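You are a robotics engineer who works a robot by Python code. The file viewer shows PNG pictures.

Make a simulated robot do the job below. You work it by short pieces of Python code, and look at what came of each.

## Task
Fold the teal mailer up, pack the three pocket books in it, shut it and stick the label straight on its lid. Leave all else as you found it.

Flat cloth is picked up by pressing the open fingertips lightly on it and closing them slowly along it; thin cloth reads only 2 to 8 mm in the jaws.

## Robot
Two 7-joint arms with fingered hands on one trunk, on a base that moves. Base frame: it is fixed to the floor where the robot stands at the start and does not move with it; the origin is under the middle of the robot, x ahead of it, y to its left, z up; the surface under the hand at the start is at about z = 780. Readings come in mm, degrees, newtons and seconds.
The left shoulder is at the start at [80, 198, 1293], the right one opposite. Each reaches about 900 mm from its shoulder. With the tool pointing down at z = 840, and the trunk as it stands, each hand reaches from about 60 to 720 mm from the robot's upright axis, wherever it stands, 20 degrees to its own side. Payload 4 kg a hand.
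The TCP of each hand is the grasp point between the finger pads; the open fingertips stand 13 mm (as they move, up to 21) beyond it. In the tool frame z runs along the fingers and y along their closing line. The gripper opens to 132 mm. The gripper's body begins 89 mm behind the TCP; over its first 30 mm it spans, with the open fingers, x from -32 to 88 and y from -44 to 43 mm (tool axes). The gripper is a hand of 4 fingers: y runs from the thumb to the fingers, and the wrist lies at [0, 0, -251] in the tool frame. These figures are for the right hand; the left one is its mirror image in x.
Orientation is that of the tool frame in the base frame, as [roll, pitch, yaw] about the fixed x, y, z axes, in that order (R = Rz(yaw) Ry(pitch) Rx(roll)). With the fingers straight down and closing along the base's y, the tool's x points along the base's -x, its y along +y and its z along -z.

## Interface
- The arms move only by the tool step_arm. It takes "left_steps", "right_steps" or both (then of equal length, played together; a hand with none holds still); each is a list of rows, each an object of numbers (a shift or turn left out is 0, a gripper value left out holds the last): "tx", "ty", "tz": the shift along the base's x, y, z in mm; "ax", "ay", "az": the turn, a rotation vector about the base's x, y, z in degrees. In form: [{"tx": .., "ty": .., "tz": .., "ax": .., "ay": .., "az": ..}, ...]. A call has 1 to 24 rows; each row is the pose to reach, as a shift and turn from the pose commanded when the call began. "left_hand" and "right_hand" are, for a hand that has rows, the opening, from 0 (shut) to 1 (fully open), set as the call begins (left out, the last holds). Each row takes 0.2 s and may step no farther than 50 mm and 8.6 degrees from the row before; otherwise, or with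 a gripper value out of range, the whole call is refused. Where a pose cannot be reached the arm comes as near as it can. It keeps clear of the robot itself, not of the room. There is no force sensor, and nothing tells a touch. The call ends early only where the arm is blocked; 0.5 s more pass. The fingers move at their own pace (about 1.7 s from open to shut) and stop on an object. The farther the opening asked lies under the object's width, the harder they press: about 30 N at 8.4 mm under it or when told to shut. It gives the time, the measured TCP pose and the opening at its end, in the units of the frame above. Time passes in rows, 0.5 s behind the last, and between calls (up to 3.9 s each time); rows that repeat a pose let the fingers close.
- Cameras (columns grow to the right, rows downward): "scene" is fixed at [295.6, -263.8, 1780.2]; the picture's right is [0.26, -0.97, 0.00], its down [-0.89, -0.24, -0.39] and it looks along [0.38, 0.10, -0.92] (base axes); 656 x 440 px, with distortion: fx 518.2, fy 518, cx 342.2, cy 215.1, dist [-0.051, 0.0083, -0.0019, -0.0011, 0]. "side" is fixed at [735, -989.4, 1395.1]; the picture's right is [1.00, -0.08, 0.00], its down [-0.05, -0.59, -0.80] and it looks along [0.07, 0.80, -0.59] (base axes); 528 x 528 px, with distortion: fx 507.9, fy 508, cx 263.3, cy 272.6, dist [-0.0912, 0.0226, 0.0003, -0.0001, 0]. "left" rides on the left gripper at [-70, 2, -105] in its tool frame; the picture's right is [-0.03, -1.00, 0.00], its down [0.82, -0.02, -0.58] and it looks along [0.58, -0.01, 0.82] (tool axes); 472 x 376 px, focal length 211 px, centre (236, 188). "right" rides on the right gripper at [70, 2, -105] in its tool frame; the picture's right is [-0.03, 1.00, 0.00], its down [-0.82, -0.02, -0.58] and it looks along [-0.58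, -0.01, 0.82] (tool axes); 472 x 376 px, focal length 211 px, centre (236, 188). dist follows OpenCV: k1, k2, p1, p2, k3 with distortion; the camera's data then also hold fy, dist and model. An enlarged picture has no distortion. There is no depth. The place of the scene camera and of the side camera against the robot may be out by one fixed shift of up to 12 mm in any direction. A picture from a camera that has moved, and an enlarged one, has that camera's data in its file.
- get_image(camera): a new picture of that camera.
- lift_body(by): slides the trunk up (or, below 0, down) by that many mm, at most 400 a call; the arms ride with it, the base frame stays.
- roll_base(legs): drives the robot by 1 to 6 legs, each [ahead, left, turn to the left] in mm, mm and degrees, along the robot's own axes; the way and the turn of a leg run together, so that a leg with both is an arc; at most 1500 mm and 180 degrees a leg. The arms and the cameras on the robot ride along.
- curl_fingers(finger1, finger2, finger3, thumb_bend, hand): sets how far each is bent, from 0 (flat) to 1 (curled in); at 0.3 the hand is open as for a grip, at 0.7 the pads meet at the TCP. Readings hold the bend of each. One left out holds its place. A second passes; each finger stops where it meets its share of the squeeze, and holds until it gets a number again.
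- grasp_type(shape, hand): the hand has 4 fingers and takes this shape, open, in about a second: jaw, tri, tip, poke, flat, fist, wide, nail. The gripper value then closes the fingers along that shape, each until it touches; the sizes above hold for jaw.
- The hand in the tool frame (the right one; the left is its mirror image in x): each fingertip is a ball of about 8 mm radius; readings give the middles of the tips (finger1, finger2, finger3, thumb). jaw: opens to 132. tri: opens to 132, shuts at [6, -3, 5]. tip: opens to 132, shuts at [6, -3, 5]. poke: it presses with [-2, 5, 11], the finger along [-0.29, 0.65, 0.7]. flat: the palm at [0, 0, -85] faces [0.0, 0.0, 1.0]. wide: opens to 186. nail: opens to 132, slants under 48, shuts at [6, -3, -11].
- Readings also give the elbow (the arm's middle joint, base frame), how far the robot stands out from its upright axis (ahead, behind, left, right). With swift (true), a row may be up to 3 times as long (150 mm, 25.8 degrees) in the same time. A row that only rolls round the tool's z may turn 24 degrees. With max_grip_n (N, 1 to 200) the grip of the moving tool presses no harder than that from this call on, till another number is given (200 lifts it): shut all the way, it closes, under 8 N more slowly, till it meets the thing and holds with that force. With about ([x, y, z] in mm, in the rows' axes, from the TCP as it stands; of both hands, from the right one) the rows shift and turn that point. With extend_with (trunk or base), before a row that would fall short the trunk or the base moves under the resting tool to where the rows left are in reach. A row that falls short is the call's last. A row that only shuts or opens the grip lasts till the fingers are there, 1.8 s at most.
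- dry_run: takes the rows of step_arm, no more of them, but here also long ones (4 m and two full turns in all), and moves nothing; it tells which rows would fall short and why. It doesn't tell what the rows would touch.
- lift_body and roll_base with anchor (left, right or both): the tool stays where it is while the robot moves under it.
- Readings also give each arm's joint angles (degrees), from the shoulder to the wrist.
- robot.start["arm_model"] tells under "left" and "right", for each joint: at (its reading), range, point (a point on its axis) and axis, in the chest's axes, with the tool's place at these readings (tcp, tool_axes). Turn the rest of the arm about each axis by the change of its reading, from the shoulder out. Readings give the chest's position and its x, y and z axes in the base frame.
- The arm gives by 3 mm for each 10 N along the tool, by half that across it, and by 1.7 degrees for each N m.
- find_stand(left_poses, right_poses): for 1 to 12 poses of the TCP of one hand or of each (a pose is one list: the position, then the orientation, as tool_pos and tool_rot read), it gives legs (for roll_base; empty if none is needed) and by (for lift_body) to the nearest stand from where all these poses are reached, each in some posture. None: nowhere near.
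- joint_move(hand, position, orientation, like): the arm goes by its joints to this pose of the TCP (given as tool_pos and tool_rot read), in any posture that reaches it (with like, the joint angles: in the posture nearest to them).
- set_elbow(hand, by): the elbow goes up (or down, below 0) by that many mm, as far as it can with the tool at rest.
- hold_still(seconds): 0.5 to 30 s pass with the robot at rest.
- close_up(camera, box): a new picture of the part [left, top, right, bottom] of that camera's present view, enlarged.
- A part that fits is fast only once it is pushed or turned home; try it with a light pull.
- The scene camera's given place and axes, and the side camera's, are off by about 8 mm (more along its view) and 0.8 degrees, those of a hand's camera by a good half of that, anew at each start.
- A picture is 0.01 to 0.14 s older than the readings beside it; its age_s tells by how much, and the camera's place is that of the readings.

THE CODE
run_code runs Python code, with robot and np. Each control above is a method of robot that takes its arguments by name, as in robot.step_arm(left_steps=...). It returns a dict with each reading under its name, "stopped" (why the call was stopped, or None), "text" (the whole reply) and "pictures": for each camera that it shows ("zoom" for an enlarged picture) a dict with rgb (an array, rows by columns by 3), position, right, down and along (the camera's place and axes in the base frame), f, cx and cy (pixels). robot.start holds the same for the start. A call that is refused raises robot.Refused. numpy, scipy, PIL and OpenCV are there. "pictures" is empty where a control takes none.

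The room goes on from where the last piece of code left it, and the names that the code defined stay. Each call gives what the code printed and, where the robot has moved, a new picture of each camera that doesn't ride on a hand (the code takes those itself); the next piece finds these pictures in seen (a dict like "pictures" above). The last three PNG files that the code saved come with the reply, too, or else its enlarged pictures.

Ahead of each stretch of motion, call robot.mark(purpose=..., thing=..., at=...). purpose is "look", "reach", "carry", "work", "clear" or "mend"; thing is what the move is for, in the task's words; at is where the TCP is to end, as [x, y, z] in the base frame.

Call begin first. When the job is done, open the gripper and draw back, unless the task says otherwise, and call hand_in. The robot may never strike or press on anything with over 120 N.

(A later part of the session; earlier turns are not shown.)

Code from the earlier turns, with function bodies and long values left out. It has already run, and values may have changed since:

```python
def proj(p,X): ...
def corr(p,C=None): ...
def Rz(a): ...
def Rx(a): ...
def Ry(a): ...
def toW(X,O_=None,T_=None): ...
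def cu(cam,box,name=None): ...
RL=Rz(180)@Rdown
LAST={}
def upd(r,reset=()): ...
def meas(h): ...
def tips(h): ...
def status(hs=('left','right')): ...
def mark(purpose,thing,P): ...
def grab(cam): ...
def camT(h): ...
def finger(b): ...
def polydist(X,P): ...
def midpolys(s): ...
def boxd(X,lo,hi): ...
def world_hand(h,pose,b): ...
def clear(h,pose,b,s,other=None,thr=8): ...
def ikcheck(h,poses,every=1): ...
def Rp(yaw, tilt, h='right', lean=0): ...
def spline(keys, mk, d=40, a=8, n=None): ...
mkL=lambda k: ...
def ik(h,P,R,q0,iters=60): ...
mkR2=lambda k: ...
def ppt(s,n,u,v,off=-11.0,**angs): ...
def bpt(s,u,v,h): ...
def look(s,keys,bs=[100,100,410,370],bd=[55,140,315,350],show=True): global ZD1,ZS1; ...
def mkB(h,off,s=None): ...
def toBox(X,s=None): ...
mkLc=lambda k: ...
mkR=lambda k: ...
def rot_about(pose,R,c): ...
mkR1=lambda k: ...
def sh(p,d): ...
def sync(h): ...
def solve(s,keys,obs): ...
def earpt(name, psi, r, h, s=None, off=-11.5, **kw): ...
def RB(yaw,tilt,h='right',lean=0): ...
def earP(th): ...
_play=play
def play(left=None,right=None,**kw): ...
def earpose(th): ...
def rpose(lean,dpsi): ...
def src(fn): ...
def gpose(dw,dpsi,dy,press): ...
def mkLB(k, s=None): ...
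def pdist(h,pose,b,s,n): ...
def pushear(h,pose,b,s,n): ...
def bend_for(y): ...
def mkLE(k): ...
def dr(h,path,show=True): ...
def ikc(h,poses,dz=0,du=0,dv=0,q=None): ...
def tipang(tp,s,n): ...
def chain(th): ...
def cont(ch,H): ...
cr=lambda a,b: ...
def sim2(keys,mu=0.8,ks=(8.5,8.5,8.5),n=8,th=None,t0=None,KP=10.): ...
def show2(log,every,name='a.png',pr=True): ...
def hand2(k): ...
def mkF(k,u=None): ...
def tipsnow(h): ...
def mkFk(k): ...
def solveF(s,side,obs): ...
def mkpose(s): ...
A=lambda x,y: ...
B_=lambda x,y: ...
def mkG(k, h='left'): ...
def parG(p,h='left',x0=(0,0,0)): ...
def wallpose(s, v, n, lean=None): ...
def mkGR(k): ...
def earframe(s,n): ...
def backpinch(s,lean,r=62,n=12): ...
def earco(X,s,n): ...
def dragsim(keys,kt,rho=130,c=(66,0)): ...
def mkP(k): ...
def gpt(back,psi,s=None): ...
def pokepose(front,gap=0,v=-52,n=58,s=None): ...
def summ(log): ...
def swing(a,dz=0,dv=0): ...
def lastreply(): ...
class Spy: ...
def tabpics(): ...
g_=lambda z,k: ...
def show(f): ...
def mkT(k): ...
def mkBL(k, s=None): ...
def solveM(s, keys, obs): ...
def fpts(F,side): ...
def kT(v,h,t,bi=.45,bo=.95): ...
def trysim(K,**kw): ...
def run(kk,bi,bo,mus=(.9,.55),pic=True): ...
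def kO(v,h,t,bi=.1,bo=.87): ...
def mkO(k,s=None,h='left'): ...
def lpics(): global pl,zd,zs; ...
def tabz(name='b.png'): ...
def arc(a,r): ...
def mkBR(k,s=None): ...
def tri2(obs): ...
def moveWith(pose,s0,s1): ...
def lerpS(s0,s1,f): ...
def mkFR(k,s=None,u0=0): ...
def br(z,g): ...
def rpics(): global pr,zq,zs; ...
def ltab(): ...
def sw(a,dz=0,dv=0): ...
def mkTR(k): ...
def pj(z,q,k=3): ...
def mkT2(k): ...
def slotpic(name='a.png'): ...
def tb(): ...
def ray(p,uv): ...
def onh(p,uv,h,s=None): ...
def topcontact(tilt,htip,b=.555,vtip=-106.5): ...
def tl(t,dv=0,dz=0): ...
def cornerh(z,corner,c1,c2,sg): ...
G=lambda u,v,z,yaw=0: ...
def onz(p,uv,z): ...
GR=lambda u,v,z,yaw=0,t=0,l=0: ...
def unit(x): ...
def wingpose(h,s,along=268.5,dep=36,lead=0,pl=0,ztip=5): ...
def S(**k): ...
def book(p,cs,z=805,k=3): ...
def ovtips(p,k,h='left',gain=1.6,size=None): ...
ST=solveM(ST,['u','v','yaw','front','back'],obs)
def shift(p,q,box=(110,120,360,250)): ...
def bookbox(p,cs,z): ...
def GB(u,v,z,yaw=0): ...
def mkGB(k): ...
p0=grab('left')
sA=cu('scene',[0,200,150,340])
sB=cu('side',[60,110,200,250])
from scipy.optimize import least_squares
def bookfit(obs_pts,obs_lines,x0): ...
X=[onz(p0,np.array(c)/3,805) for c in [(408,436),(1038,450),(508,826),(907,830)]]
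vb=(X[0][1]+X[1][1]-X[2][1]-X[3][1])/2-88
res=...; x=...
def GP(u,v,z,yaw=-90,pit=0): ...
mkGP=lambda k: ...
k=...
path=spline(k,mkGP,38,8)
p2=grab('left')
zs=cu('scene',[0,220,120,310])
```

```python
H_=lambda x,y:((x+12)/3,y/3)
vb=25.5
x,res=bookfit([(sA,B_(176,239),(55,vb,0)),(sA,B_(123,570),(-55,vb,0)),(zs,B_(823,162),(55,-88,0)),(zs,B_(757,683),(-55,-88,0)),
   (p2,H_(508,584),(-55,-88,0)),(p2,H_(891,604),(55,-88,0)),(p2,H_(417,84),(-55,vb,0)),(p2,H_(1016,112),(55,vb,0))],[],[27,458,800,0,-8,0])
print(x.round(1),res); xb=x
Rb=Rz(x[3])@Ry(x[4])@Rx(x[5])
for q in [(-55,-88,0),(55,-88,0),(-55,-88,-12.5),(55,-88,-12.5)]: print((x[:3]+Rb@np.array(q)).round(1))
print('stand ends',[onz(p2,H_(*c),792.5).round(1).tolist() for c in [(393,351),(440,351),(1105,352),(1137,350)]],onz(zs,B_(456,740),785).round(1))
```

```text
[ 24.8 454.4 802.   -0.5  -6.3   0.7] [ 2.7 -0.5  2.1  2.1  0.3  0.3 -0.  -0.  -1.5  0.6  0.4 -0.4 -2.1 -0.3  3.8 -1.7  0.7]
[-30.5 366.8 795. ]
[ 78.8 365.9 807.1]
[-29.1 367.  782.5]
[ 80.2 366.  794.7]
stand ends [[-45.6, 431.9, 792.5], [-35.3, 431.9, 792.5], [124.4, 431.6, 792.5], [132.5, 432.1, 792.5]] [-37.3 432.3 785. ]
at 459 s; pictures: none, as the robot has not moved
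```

```python
g=GP(25.5,400,800,-90.5,-5)
mark('mend','purple pocket book',g[0])
play(left=[GP(25,401,822,-90.5,-5),GP(25.5,400,808,-90.5,-5),g])
status(('left',))
play(left=[g],left_hand=0.0)
upd(robot.hold_still(seconds=0.7))
status(('left',)); print(LAST['left_fingertips'])
p0=grab('left')
play(left=[GP(25.5,400,806,-90.5,-4),GP(25.5,400,814,-90.5,-2),GP(25.5,400,820,-90.5,0)])
status(('left',)); print(LAST['left_fingertips'])
p1=grab('left'); print(shift(p0,p1,(170,20,320,200)))
upd(robot.hold_still(seconds=1.5)); p2=grab('left'); print(shift(p1,p2,(170,20,320,200)),LAST['left_finger_gap'])
br(p0,1.5).resize((1416,1128)).save('a.png'); br(p2,1.5).resize((1416,1128)).save('b.png')
zs=cu('scene',[0,220,120,310]); ovtips(zs,2,gain=1.5).save('c.png')
```

```text
left P [ 25.2 400.2 801.2] err [-0.3  0.2  1.2] roterr [-0.1  0.1  0.2] gap 130.1 bend [0.3, 0.3, 0.3, 0.31] 
  q [-9.0, -35.9, 73.5, 66.8, 136.4, 123.5, -34.5] 
  tips [[-47.9, 418.2, 790.1], [-47.3, 382.0, 789.6], [98.7, 382.3, 802.8], [100.0, 417.5, 802.5]]
t 460.3 chest [-410.5  253.8 1258.2]
left P [ 25.5 400.6 801.2] err [-0.   0.6  1.2] roterr [-0.  -0.1  0.1] gap 103.0 bend [0.38, 0.38, 0.39, 0.41] 
  q [-9.0, -36.2, 73.4, 67.2, 136.5, 123.2, -34.4] 
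  tips [[-33.6, 418.8, 790.1], [-34.1, 382.9, 789.6], [84.3, 381.5, 800.7], [84.7, 418.6, 800.4]]
t 463.6 chest [-409.9  253.7 1258.2]
[[-17.7, 60.0, 5.8], [18.2, 60.2, 6.3], [18.7, -58.7, 5.7], [-18.4, -58.8, 6.1]]
left P [ 24.9 398.8 821.5] err [-0.6 -1.2  1.5] roterr [-0.2  0.   0.1] gap 102.5 bend [0.38, 0.38, 0.39, 0.41] 
  q [-8.3, -33.4, 79.2, 59.6, 131.0, 133.3, -41.3] 
  tips [[-35.0, 417.0, 815.6], [-35.4, 381.1, 815.3], [83.5, 379.7, 815.9], [83.8, 416.8, 815.3]]
t 464.6 chest [-409.9  253.8 1258.2]
[[-17.7, 60.0, 5.8], [18.2, 60.2, 6.3], [18.7, -58.7, 5.7], [-18.4, -58.8, 6.1]]
(array([-0.15, -0.4 ]), 0.9981)
(array([-0.01,  0.  ]), 0.9999) 102.5
at 466 s; pictures: scene, side, a.png, b.png, c.png
```

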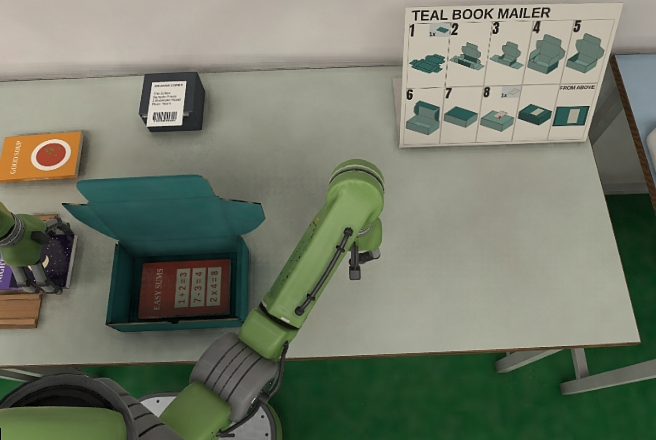

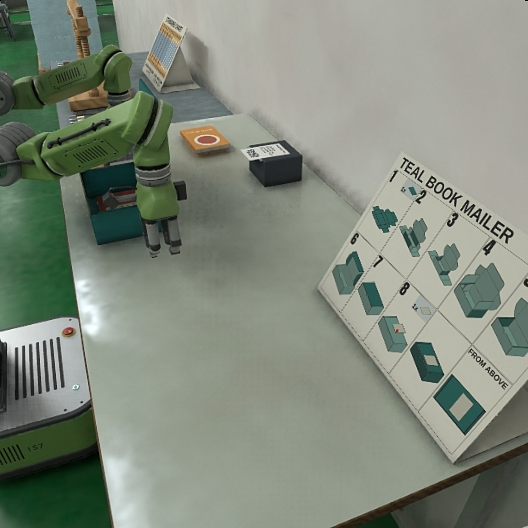

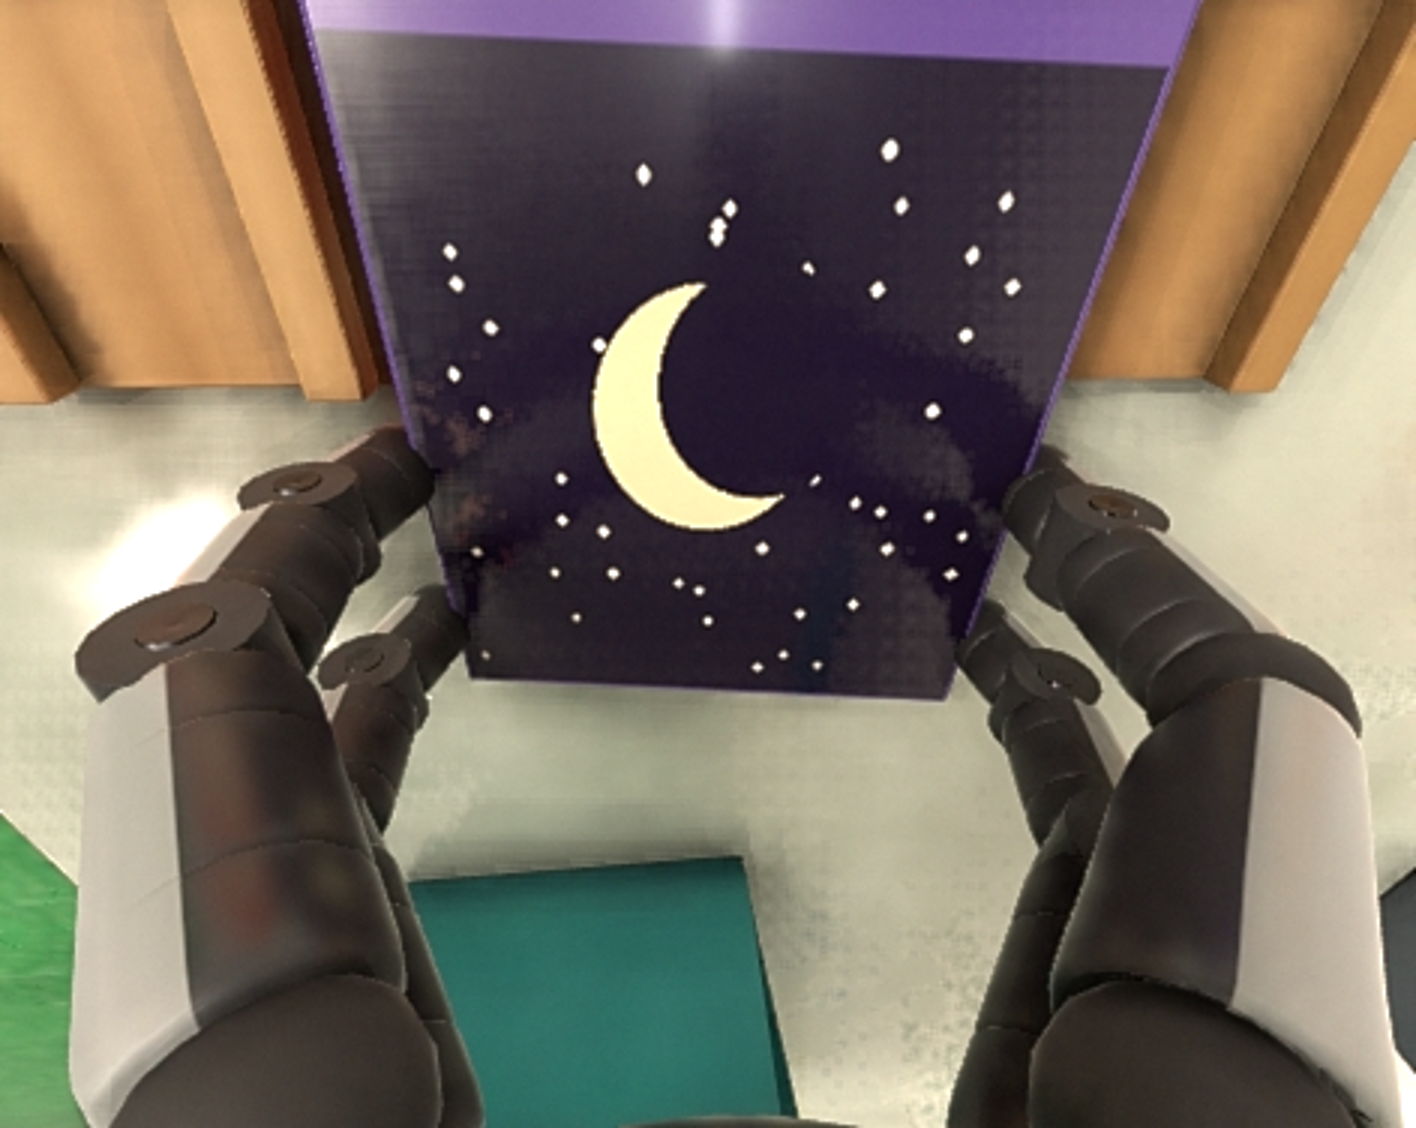

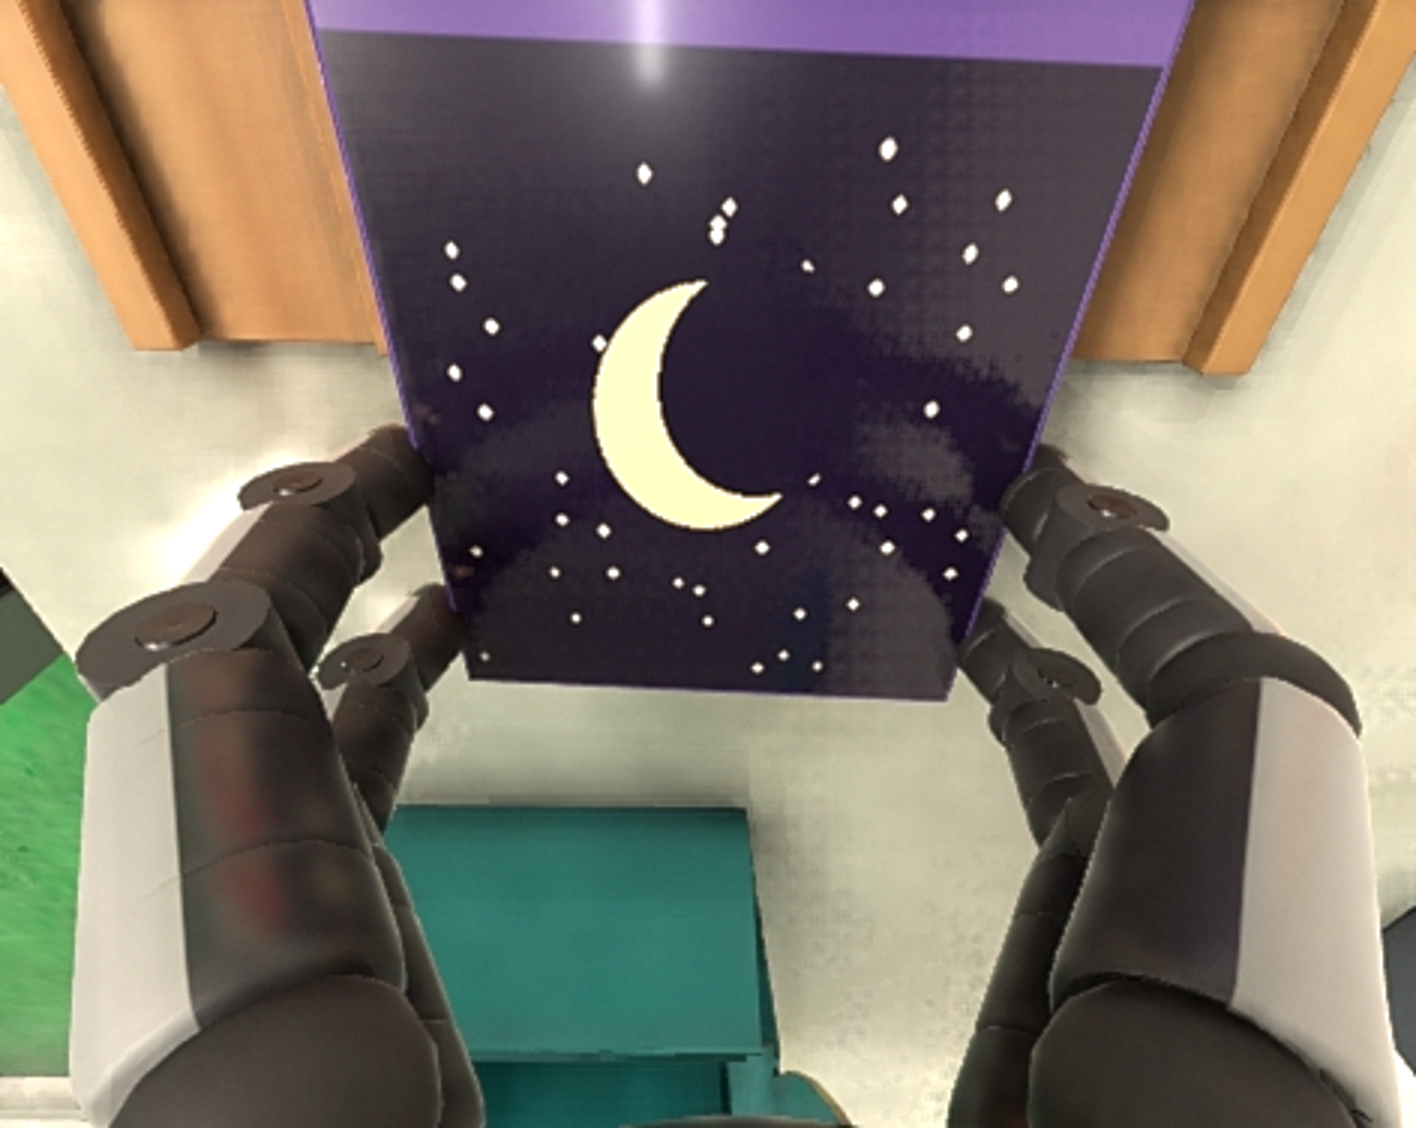

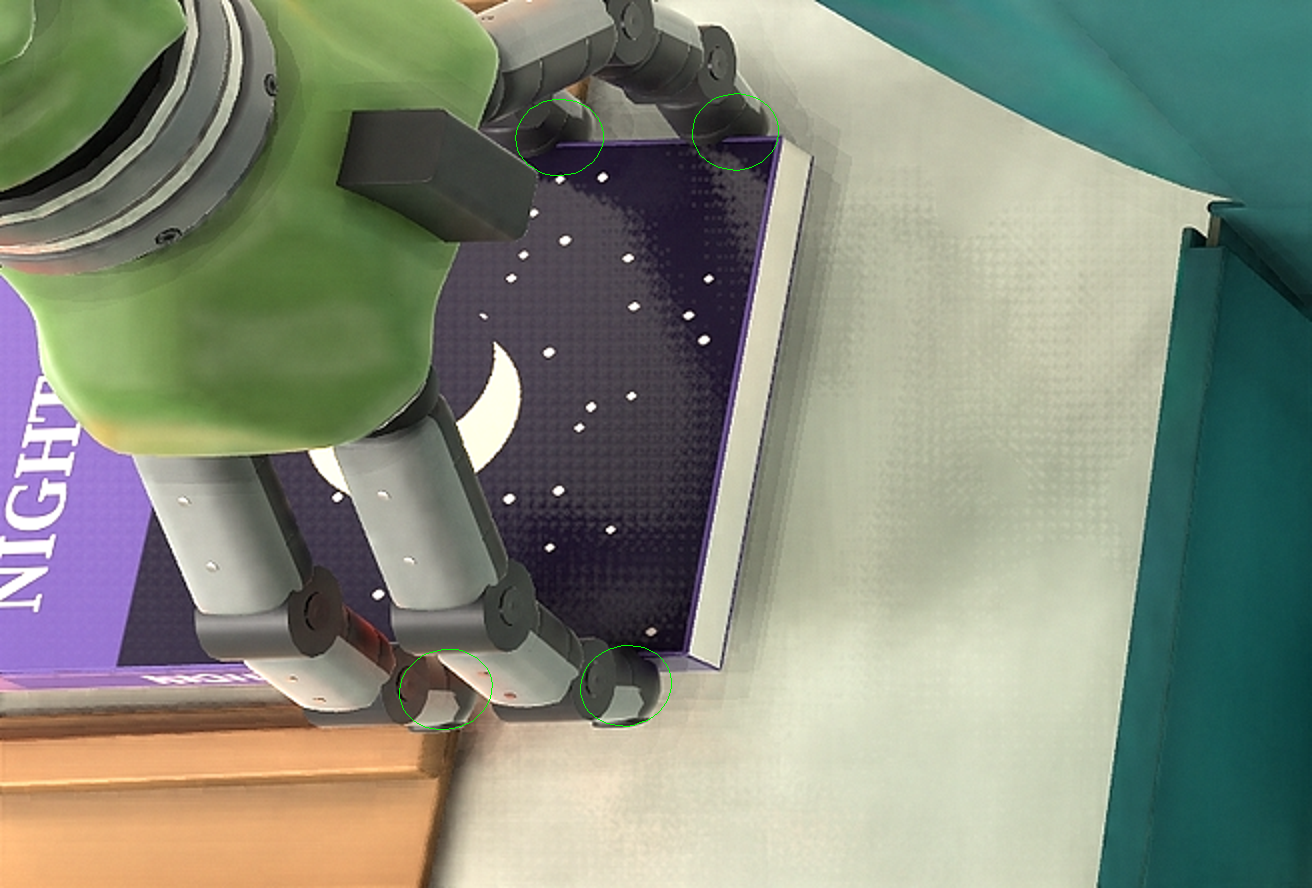

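```python
p0=p2
cb=bpt(ST,0,-54,0); yb=-90+ST['yaw']
k=[(25.5,400,820,-90.5,0),(12,396,856,-90.4,0),(-28,364,885,-90,0),(-43,270,888,yb,0),(-43,150,888,yb,0),(cb[0],cb[1]+4,882,yb,0),(cb[0]+1,cb[1],874,yb,0)]
carry=spline(k,mkGP,28,8); print(len(carry))
for p in carry[2:]: 
    c_=clear('left',p,[.38]*4,ST,thr=5,other=(meas('right'),[.5,.5,.75,.75]))
    if c_: print(p[0].round(0),c_)
mark('carry','purple pocket book',[cb[0],cb[1],808])
play(left=carry)
status(('left',)); print([np.round(toBox(t),1).tolist() for t in tips('left')])
p2=grab('left'); print(shift(p0,p2,(170,20,320,200))); br(p2,1.6).resize((1416,1128)).save('a.png')
zs=cu('scene',[60,215,265,355]); ovtips(zs,2).save('b.png')
```

```text
14
left P [-33.3  89.1 875.4] err [-0.8  1.9  1.4] roterr [-0.   0.2  0.2] gap 102.5 bend [0.38, 0.38, 0.39, 0.41] 
  q [-50.9, 1.1, 63.5, 46.6, 122.4, 144.7, -6.0] 
  tips [[-93.6, 106.0, 869.8], [-93.3, 70.1, 869.3], [25.6, 71.2, 869.5], [25.2, 108.3, 869.1]]
t 469.5 chest [-407.3  253.7 1258.1]
[[-59.9, -34.6, 86.8], [-59.9, -70.5, 86.3], [59.0, -70.6, 86.5], [58.9, -33.5, 86.1]]
(array([ 0.05, -0.24]), 0.9994)
at 470 s; pictures: scene, side, a.png, b.png
```

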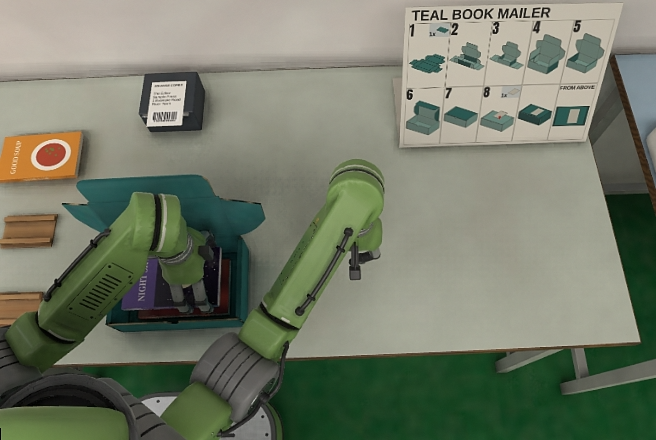

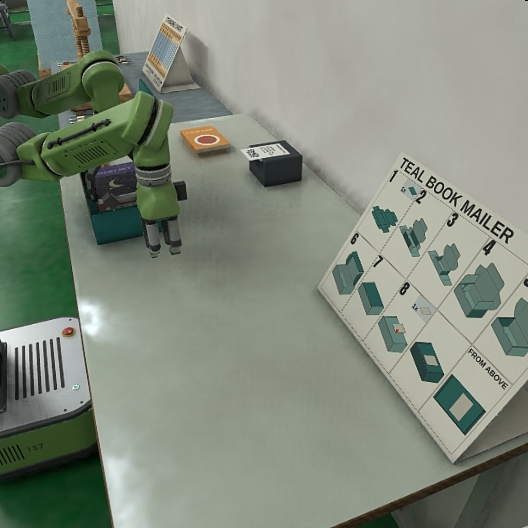

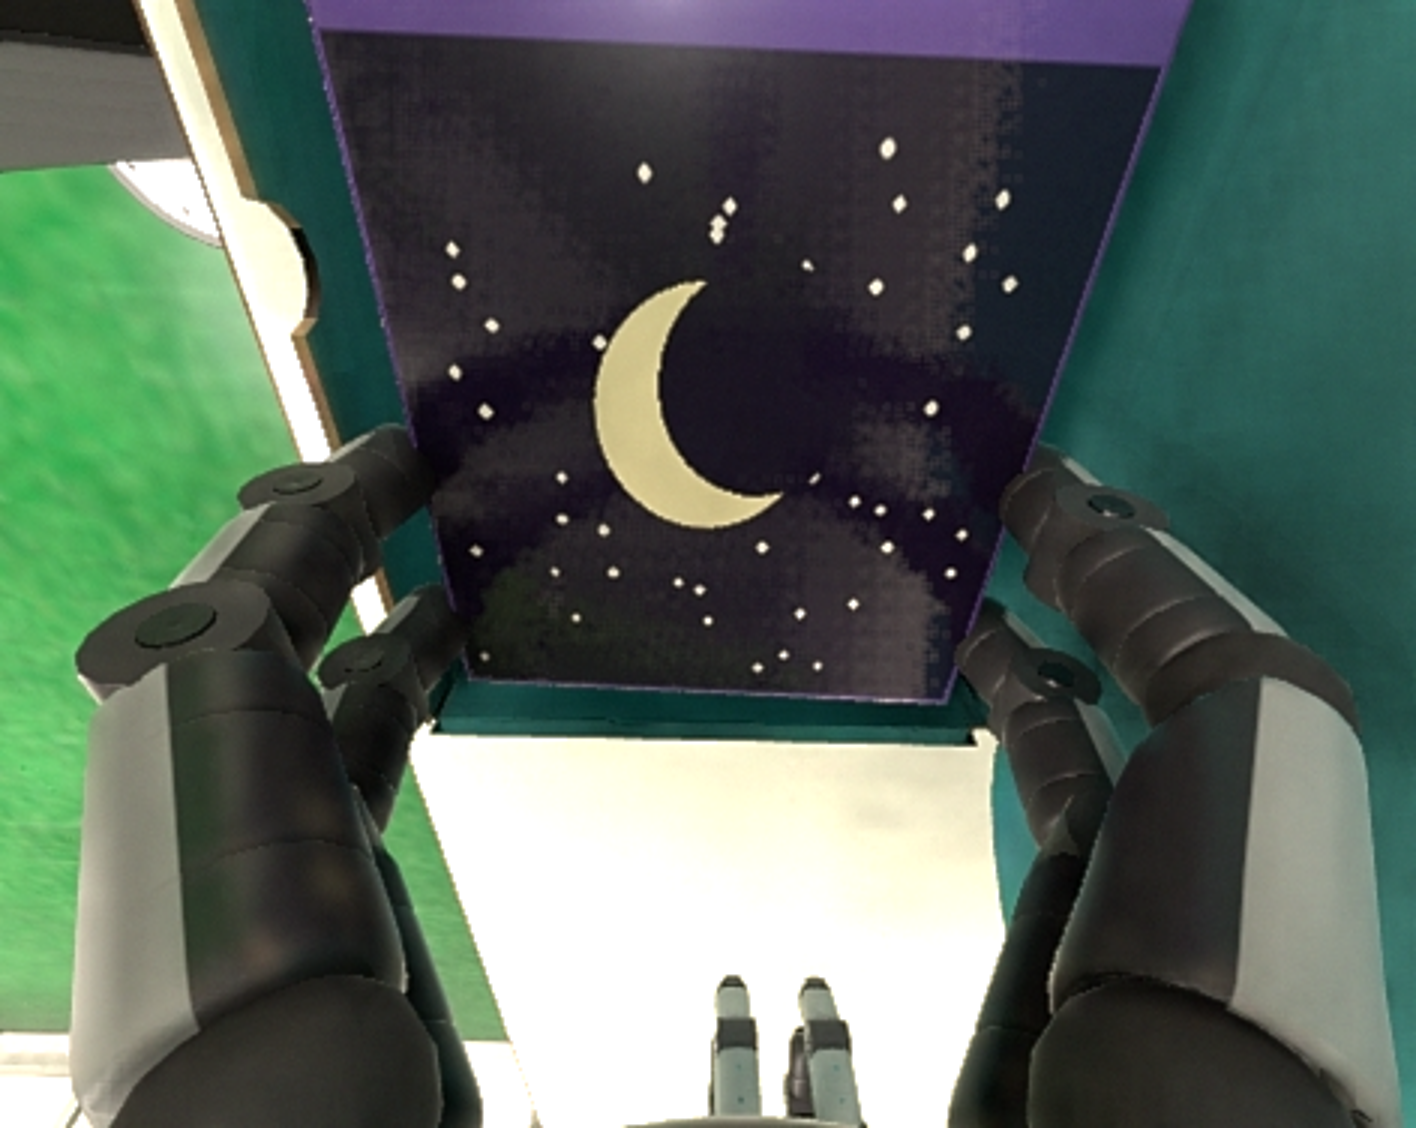

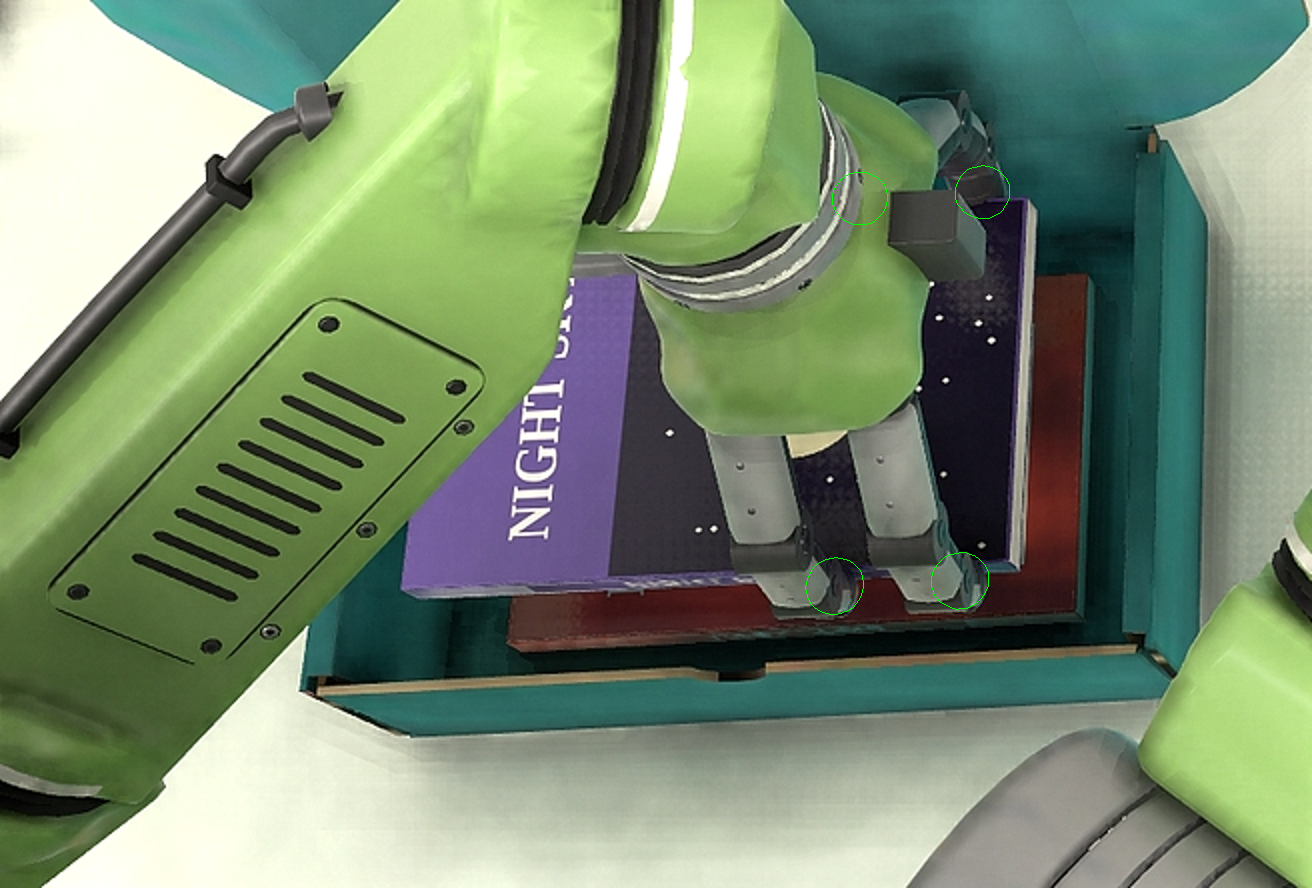

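```python
def GX(u,v,z,yaw=0):
    p=bpt(ST,u,v,0); return GP(p[0],p[1],z,-90+ST['yaw']+yaw)
play(left=[GX(1.5,-55,852),GX(1.5,-55,828),GX(1.5,-55,813),GX(1.5,-55,806.5)])
status(('left',)); print([np.round(toBox(t),1).tolist() for t in tips('left')])
if abs(meas('left')[0][2]-808)<2.5:
    mark('clear','purple pocket book',GX(1.5,-55,880)[0])
    play(left=[GX(1.5,-55,806.5)],left_hand=114.5/186)
    print(LAST['left_finger_gap'])
    p0_=GX(1.5,-55,806.5)[0]
    k=[(p0_[0],p0_[1],806.5,yb,0),(p0_[0],p0_[1],842,yb,0),(p0_[0]-2,p0_[1]+10,876,yb,0),(-43,170,890,yb,0),(-43,280,890,-90,0),(-22,375,886,-90,0),(70,445,875,-89.5,0),(200,480,858,-88.5,0),(276,488,836,-88,0)]
    path=spline(k,mkGP,42,8); print(len(path)); dr('left',path)
    for p in path[2:]: 
        c_=clear('left',p,[.35]*4,ST,thr=5)
        if c_: print(p[0].round(0),c_)
    print(dr('left',[GP(277,488,804,-88)]))
```

```text
left P [-32.6  85.9 811.4] err [-0.6 -0.3  4.9] roterr [-0.   0.3  0.2] gap 102.2 bend [0.38, 0.38, 0.39, 0.41] 
  q [-51.0, 3.8, 50.0, 50.9, 131.5, 132.4, 3.0] 
  tips [[-92.9, 102.8, 805.9], [-92.6, 66.9, 805.4], [26.3, 68.0, 805.4], [25.9, 105.1, 805.0]]
t 470.6 chest [-407.5  253.8 1258.3]
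[[-59.2, -37.8, 22.9], [-59.3, -73.7, 22.4], [59.6, -73.8, 22.4], [59.6, -36.7, 22.0]]
at 471 s; pictures: scene, side
```

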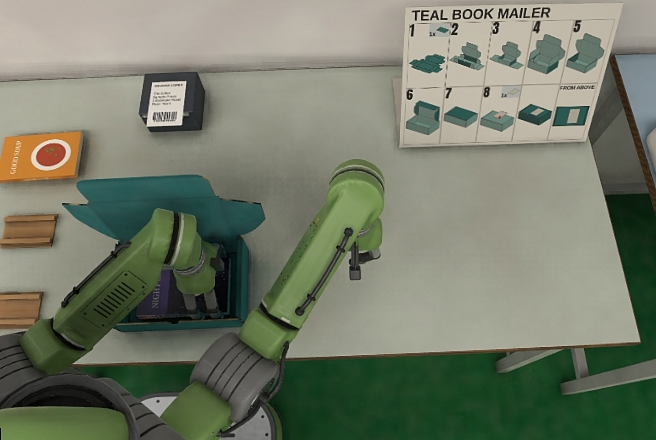

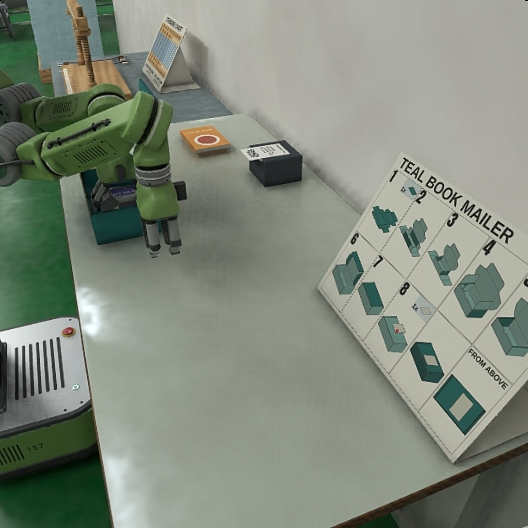

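```python
mark('clear','purple pocket book',GX(1.5,-55,880)[0])
play(left=[GX(1.5,-55,809.5),GX(1.5,-55,809.5),GX(1.5,-55,809.5)],left_hand=114.5/186)
print(LAST['left_finger_gap'])
p0_=GX(1.5,-55,809.5)[0]
k=[(p0_[0],p0_[1],809.5,yb,0),(p0_[0],p0_[1],844,yb,0),(p0_[0]-2,p0_[1]+10,877,yb,0),(-43,170,890,yb,0),(-43,280,890,-90,0),(-22,375,886,-90,0),(70,445,875,-89.5,0),(200,480,858,-88.5,0),(276,488,838,-88,0)]
path=spline(k,mkGP,42,8); print(len(path)); dr('left',path+[GP(277,488,804,-88)])
for p in path[2:]: 
    c_=clear('left',p,[.35]*4,ST,thr=5)
    if c_: print(p[0].round(0),c_)
```

```text
116.0
17
18 every row is in reach
at 472 s; pictures: scene, side
```

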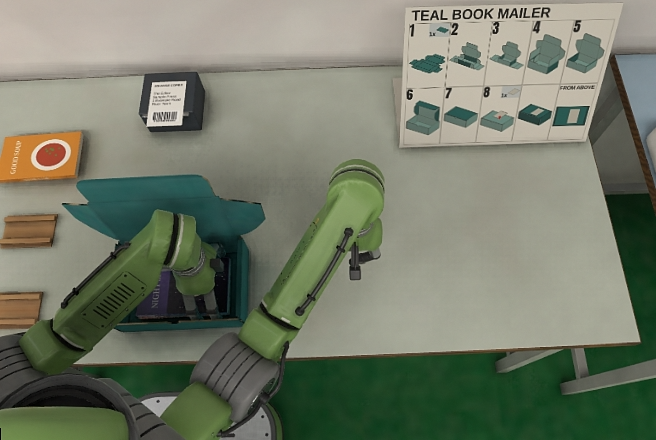

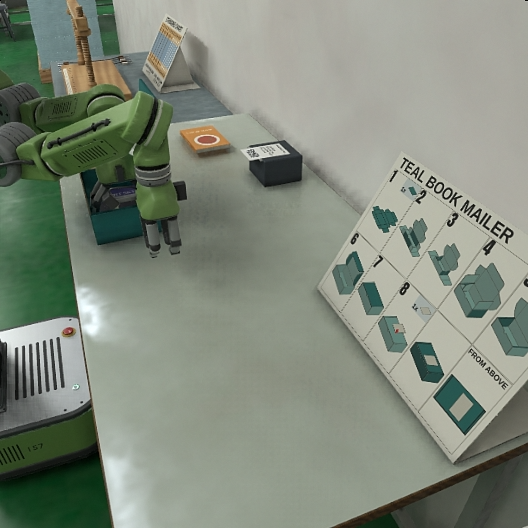

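```python
mark('reach','orange pocket book',[277,488,804])
play(left=path)
status(('left',))
p2=grab('left'); ovtips(p2,3,gain=1.3).save('a.png')
zs=cu('scene',[95,225,265,345]); br(zs,2.0).resize((1312,888)).save('b.png')
z2=cu('scene',[0,100,130,200]); ovtips(z2,2,gain=1.4).save('c.png')
```

```text
left P [274.8 486.3 838. ] err [-1.2 -1.7  0. ] roterr [-0.2  0.7 -0.3] gap 116.0 bend [0.36, 0.35, 0.35, 0.35] 
  q [3.3, 51.2, 17.7, 22.0, 144.0, 111.4, -37.9] 
  tips [[209.6, 502.2, 832.3], [210.4, 467.2, 834.0], [341.9, 470.5, 831.1], [339.7, 506.5, 832.4]]
t 475.6 chest [-406.8  254.6 1254.6]
at 476 s; pictures: scene, side, a.png, b.png, c.png
```

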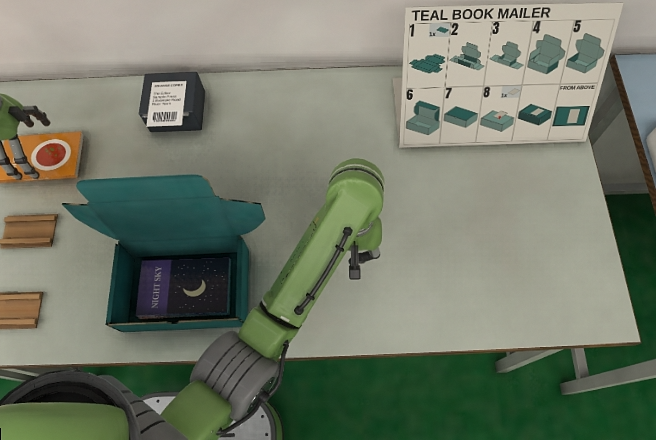

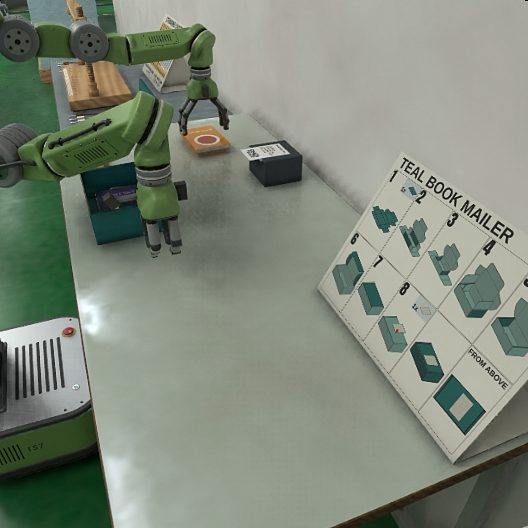

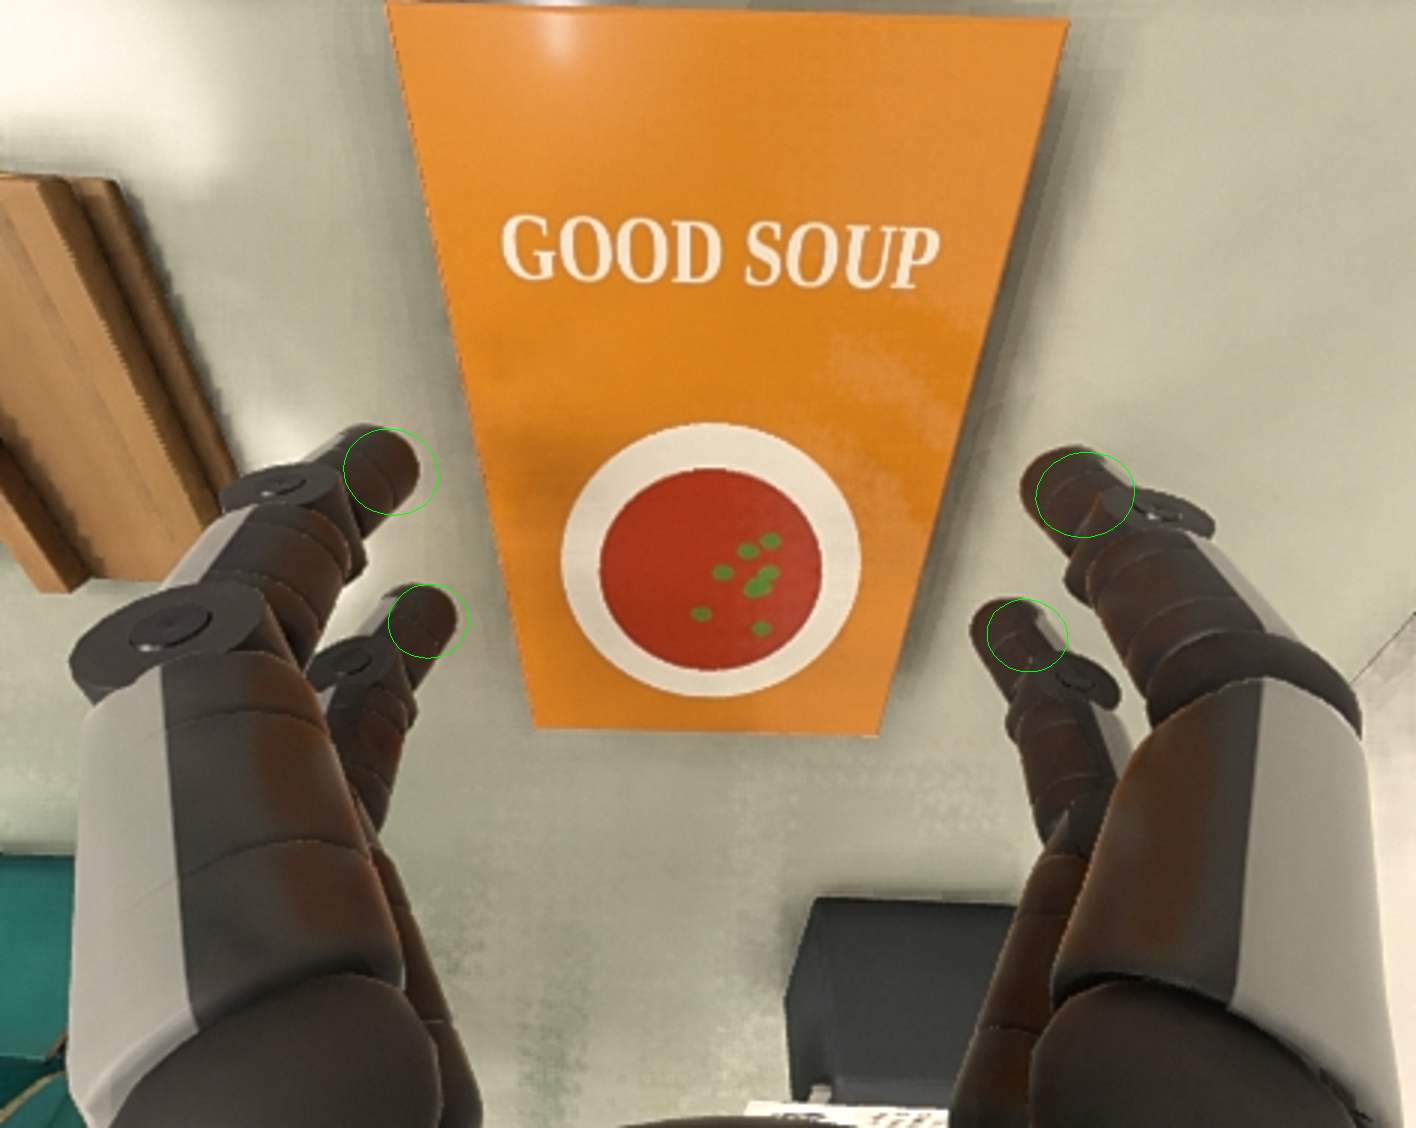

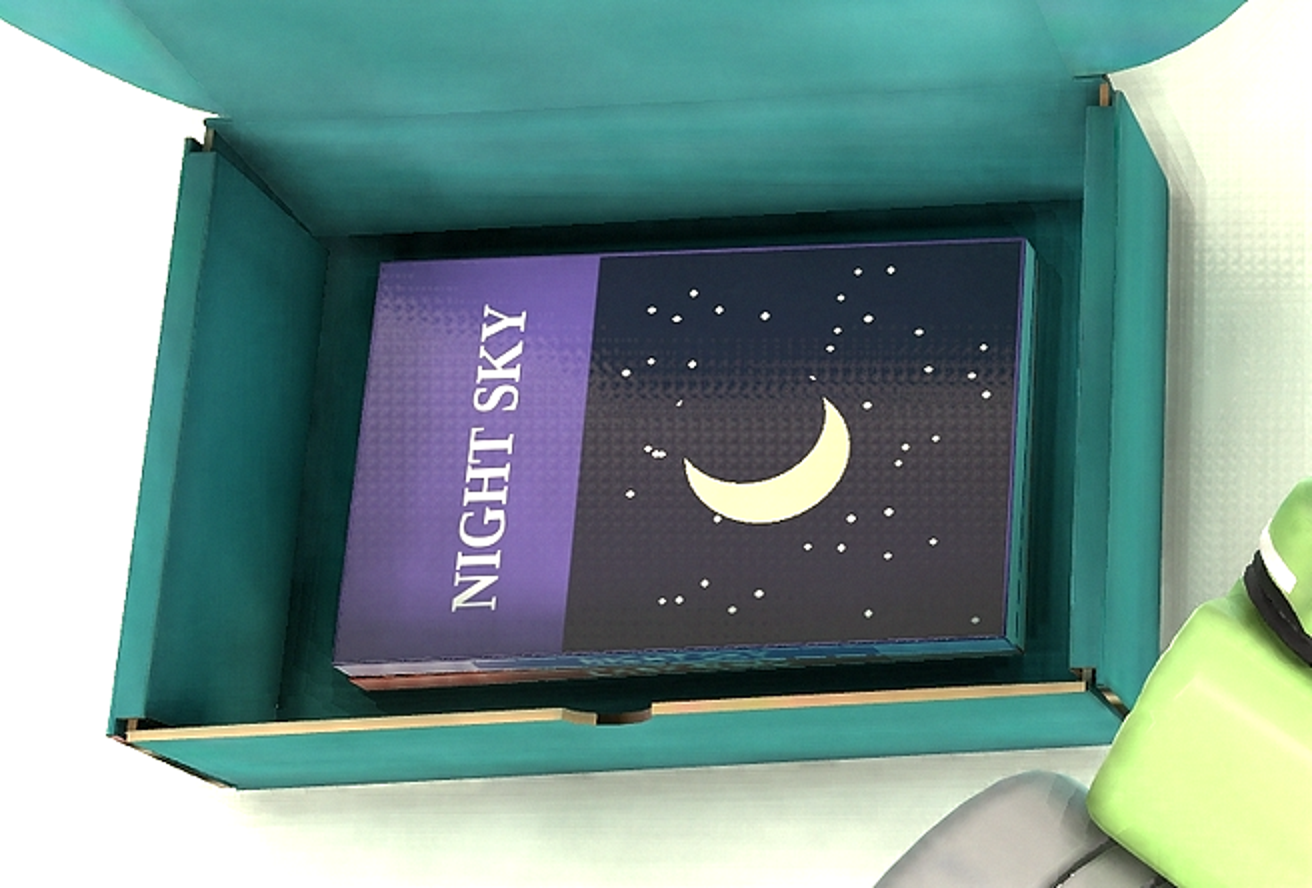

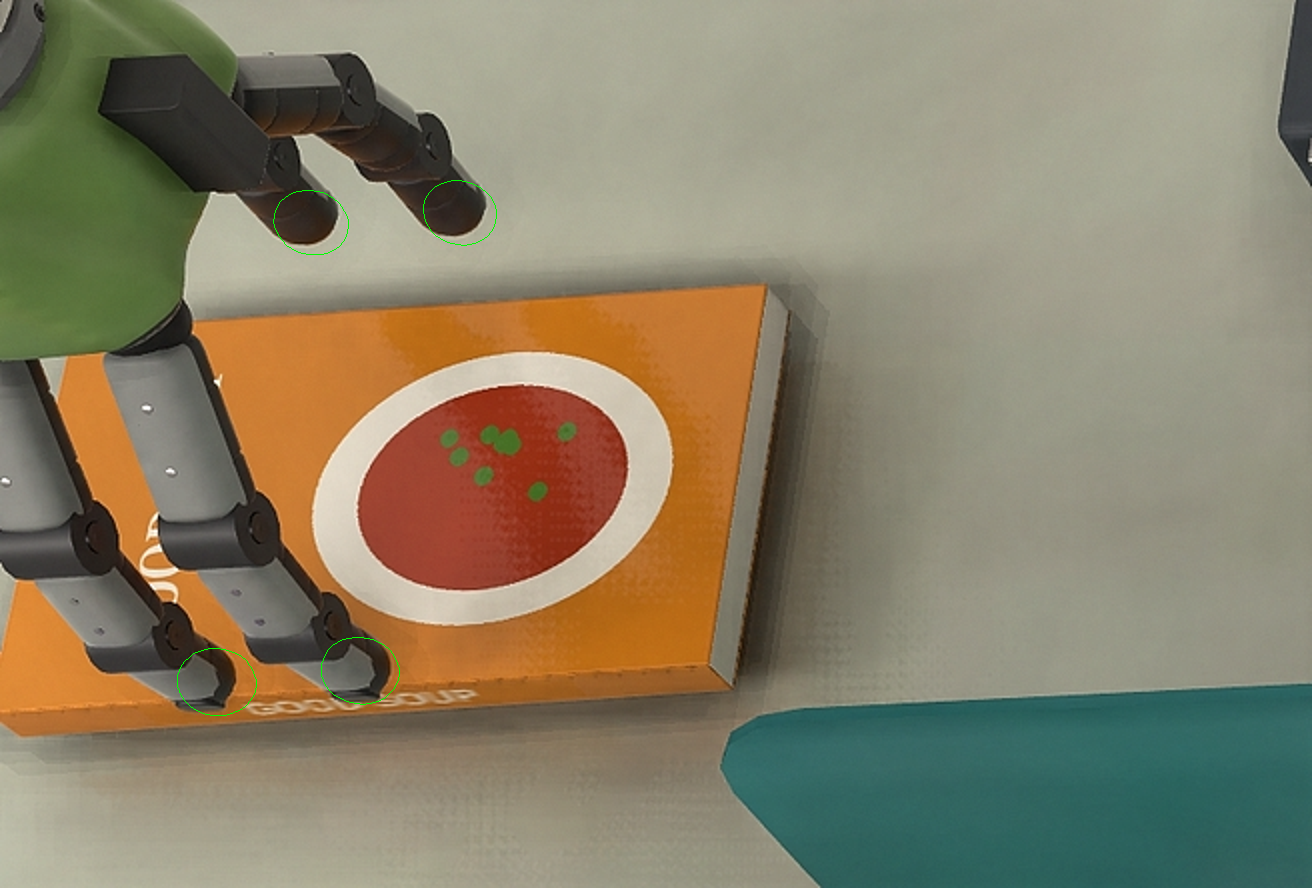

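```python
g=GP(276.5,488.5,803.3,-87.8,-0.5)
play(left=[GP(276.3,488.3,828,-87.9,-0.3),GP(276.5,488.5,818,-87.8,-0.5),GP(276.5,488.5,809,-87.8,-0.5),g],left_hand=0.68)
status(('left',))
play(left=[g],left_hand=0.0)
upd(robot.hold_still(seconds=0.5))
status(('left',)); p0=grab('left')
if 100<LAST['left_finger_gap']<104.5:
    cb=bpt(ST,1.5,0,0)
    mark('carry','orange pocket book',[cb[0],cb[1],821])
    play(left=[GP(276,488.5,810,-87.8,-0.4),GP(274,488.5,822,-87.9,-0.2)])
    p1=grab('left'); print(shift(p0,p1,(170,60,320,240)),LAST['left_finger_gap'])
    br(p1,1.3).resize((1416,1128)).save('a.png')
```

```text
left P [275.6 488.  803.2] err [-0.9 -0.5 -0.1] roterr [-0.3  0.3 -0.1] gap 126.6 bend [0.32, 0.32, 0.32, 0.32] 
  q [3.4, 54.1, 9.9, 21.9, 148.1, 103.2, -33.7] 
  tips [[204.4, 503.8, 796.6], [205.3, 467.8, 798.4], [347.0, 472.6, 797.6], [347.0, 508.8, 798.3]]
t 476.9 chest [-407.2  254.7 1253.9]
left P [275.8 488.2 803.9] err [-0.7 -0.3  0.6] roterr [-0.2  0.1 -0.2] gap 104.6 bend [0.38, 0.38, 0.39, 0.39] 
  q [3.4, 53.0, 11.0, 22.4, 147.7, 103.8, -34.0] 
  tips [[215.6, 504.1, 797.4], [216.7, 467.4, 798.0], [336.0, 472.4, 798.4], [334.4, 508.0, 797.6]]
t 479.6 chest [-407.3  254.8 1253.9]
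at 480 s; pictures: scene, side
```

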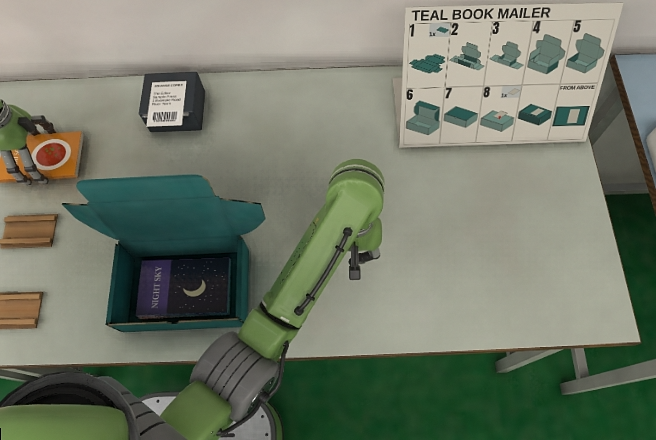

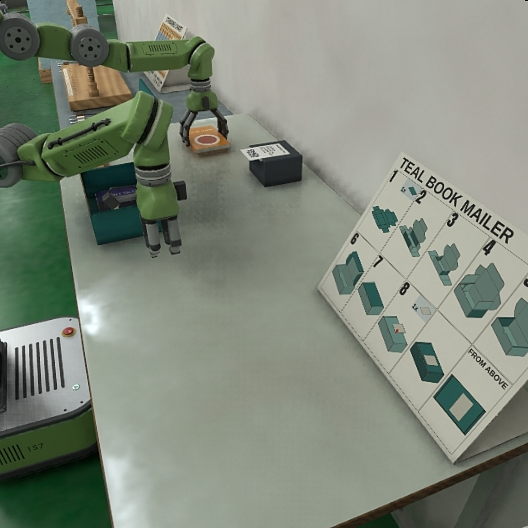

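```python
print(ST)
status()
```

```text
{'u': -34.1, 'v': 141.2, 'yaw': 0.6, 'front': 89.0, 'beR': 90, 'feR': 90, 'back': 86.7, 'lid': -3.0, 'feL': 90, 'beL': 90, 'wL': -10, 'outL': 90, 'strL': 90, 'inL': 90, 'pitch': 0, 'roll': 0, 'dz': 0, 'outR': 90, 'strR': 90, 'inR': 90, 'wR': -0.2}
left P [275.8 488.2 803.9] err [-0.7 -0.3  0.6] roterr [-0.2  0.1 -0.2] gap 104.6 bend [0.38, 0.38, 0.39, 0.39] 
  q [3.4, 53.0, 11.0, 22.4, 147.7, 103.8, -34.0] 
  tips [[215.6, 504.1, 797.4], [216.7, 467.4, 798.0], [336.0, 472.4, 798.4], [334.4, 508.0, 797.6]]
right P [   3.7 -191.5  864.9] err [ 0.5  0.7 -1.4] roterr [ 0.1 -0.  -0. ] gap 25.0 bend [0.5, 0.5, 0.74, 0.75] 
  q [37.0, -13.5, 70.9, 55.9, 118.0, 150.3, -8.6] 
  tips [[-13.9, -150.7, 859.7], [21.9, -151.2, 861.0], [21.7, -191.8, 864.9], [-14.3, -190.1, 865.6]]
t 479.6 chest [-407.3  254.8 1253.9]
at 480 s; pictures: none, as the robot has not moved
```

```python
p0=grab('left'); br(p0,1.3).resize((944,752)).save('a.png')
sc=grab('scene'); br(sc,1.1).resize((1312,880)).save('b.png')
sd=grab('side'); br(sd,1.1).resize((1056,1056)).save('c.png')
```

```text
at 480 s; pictures: a.png, b.png, c.png
```

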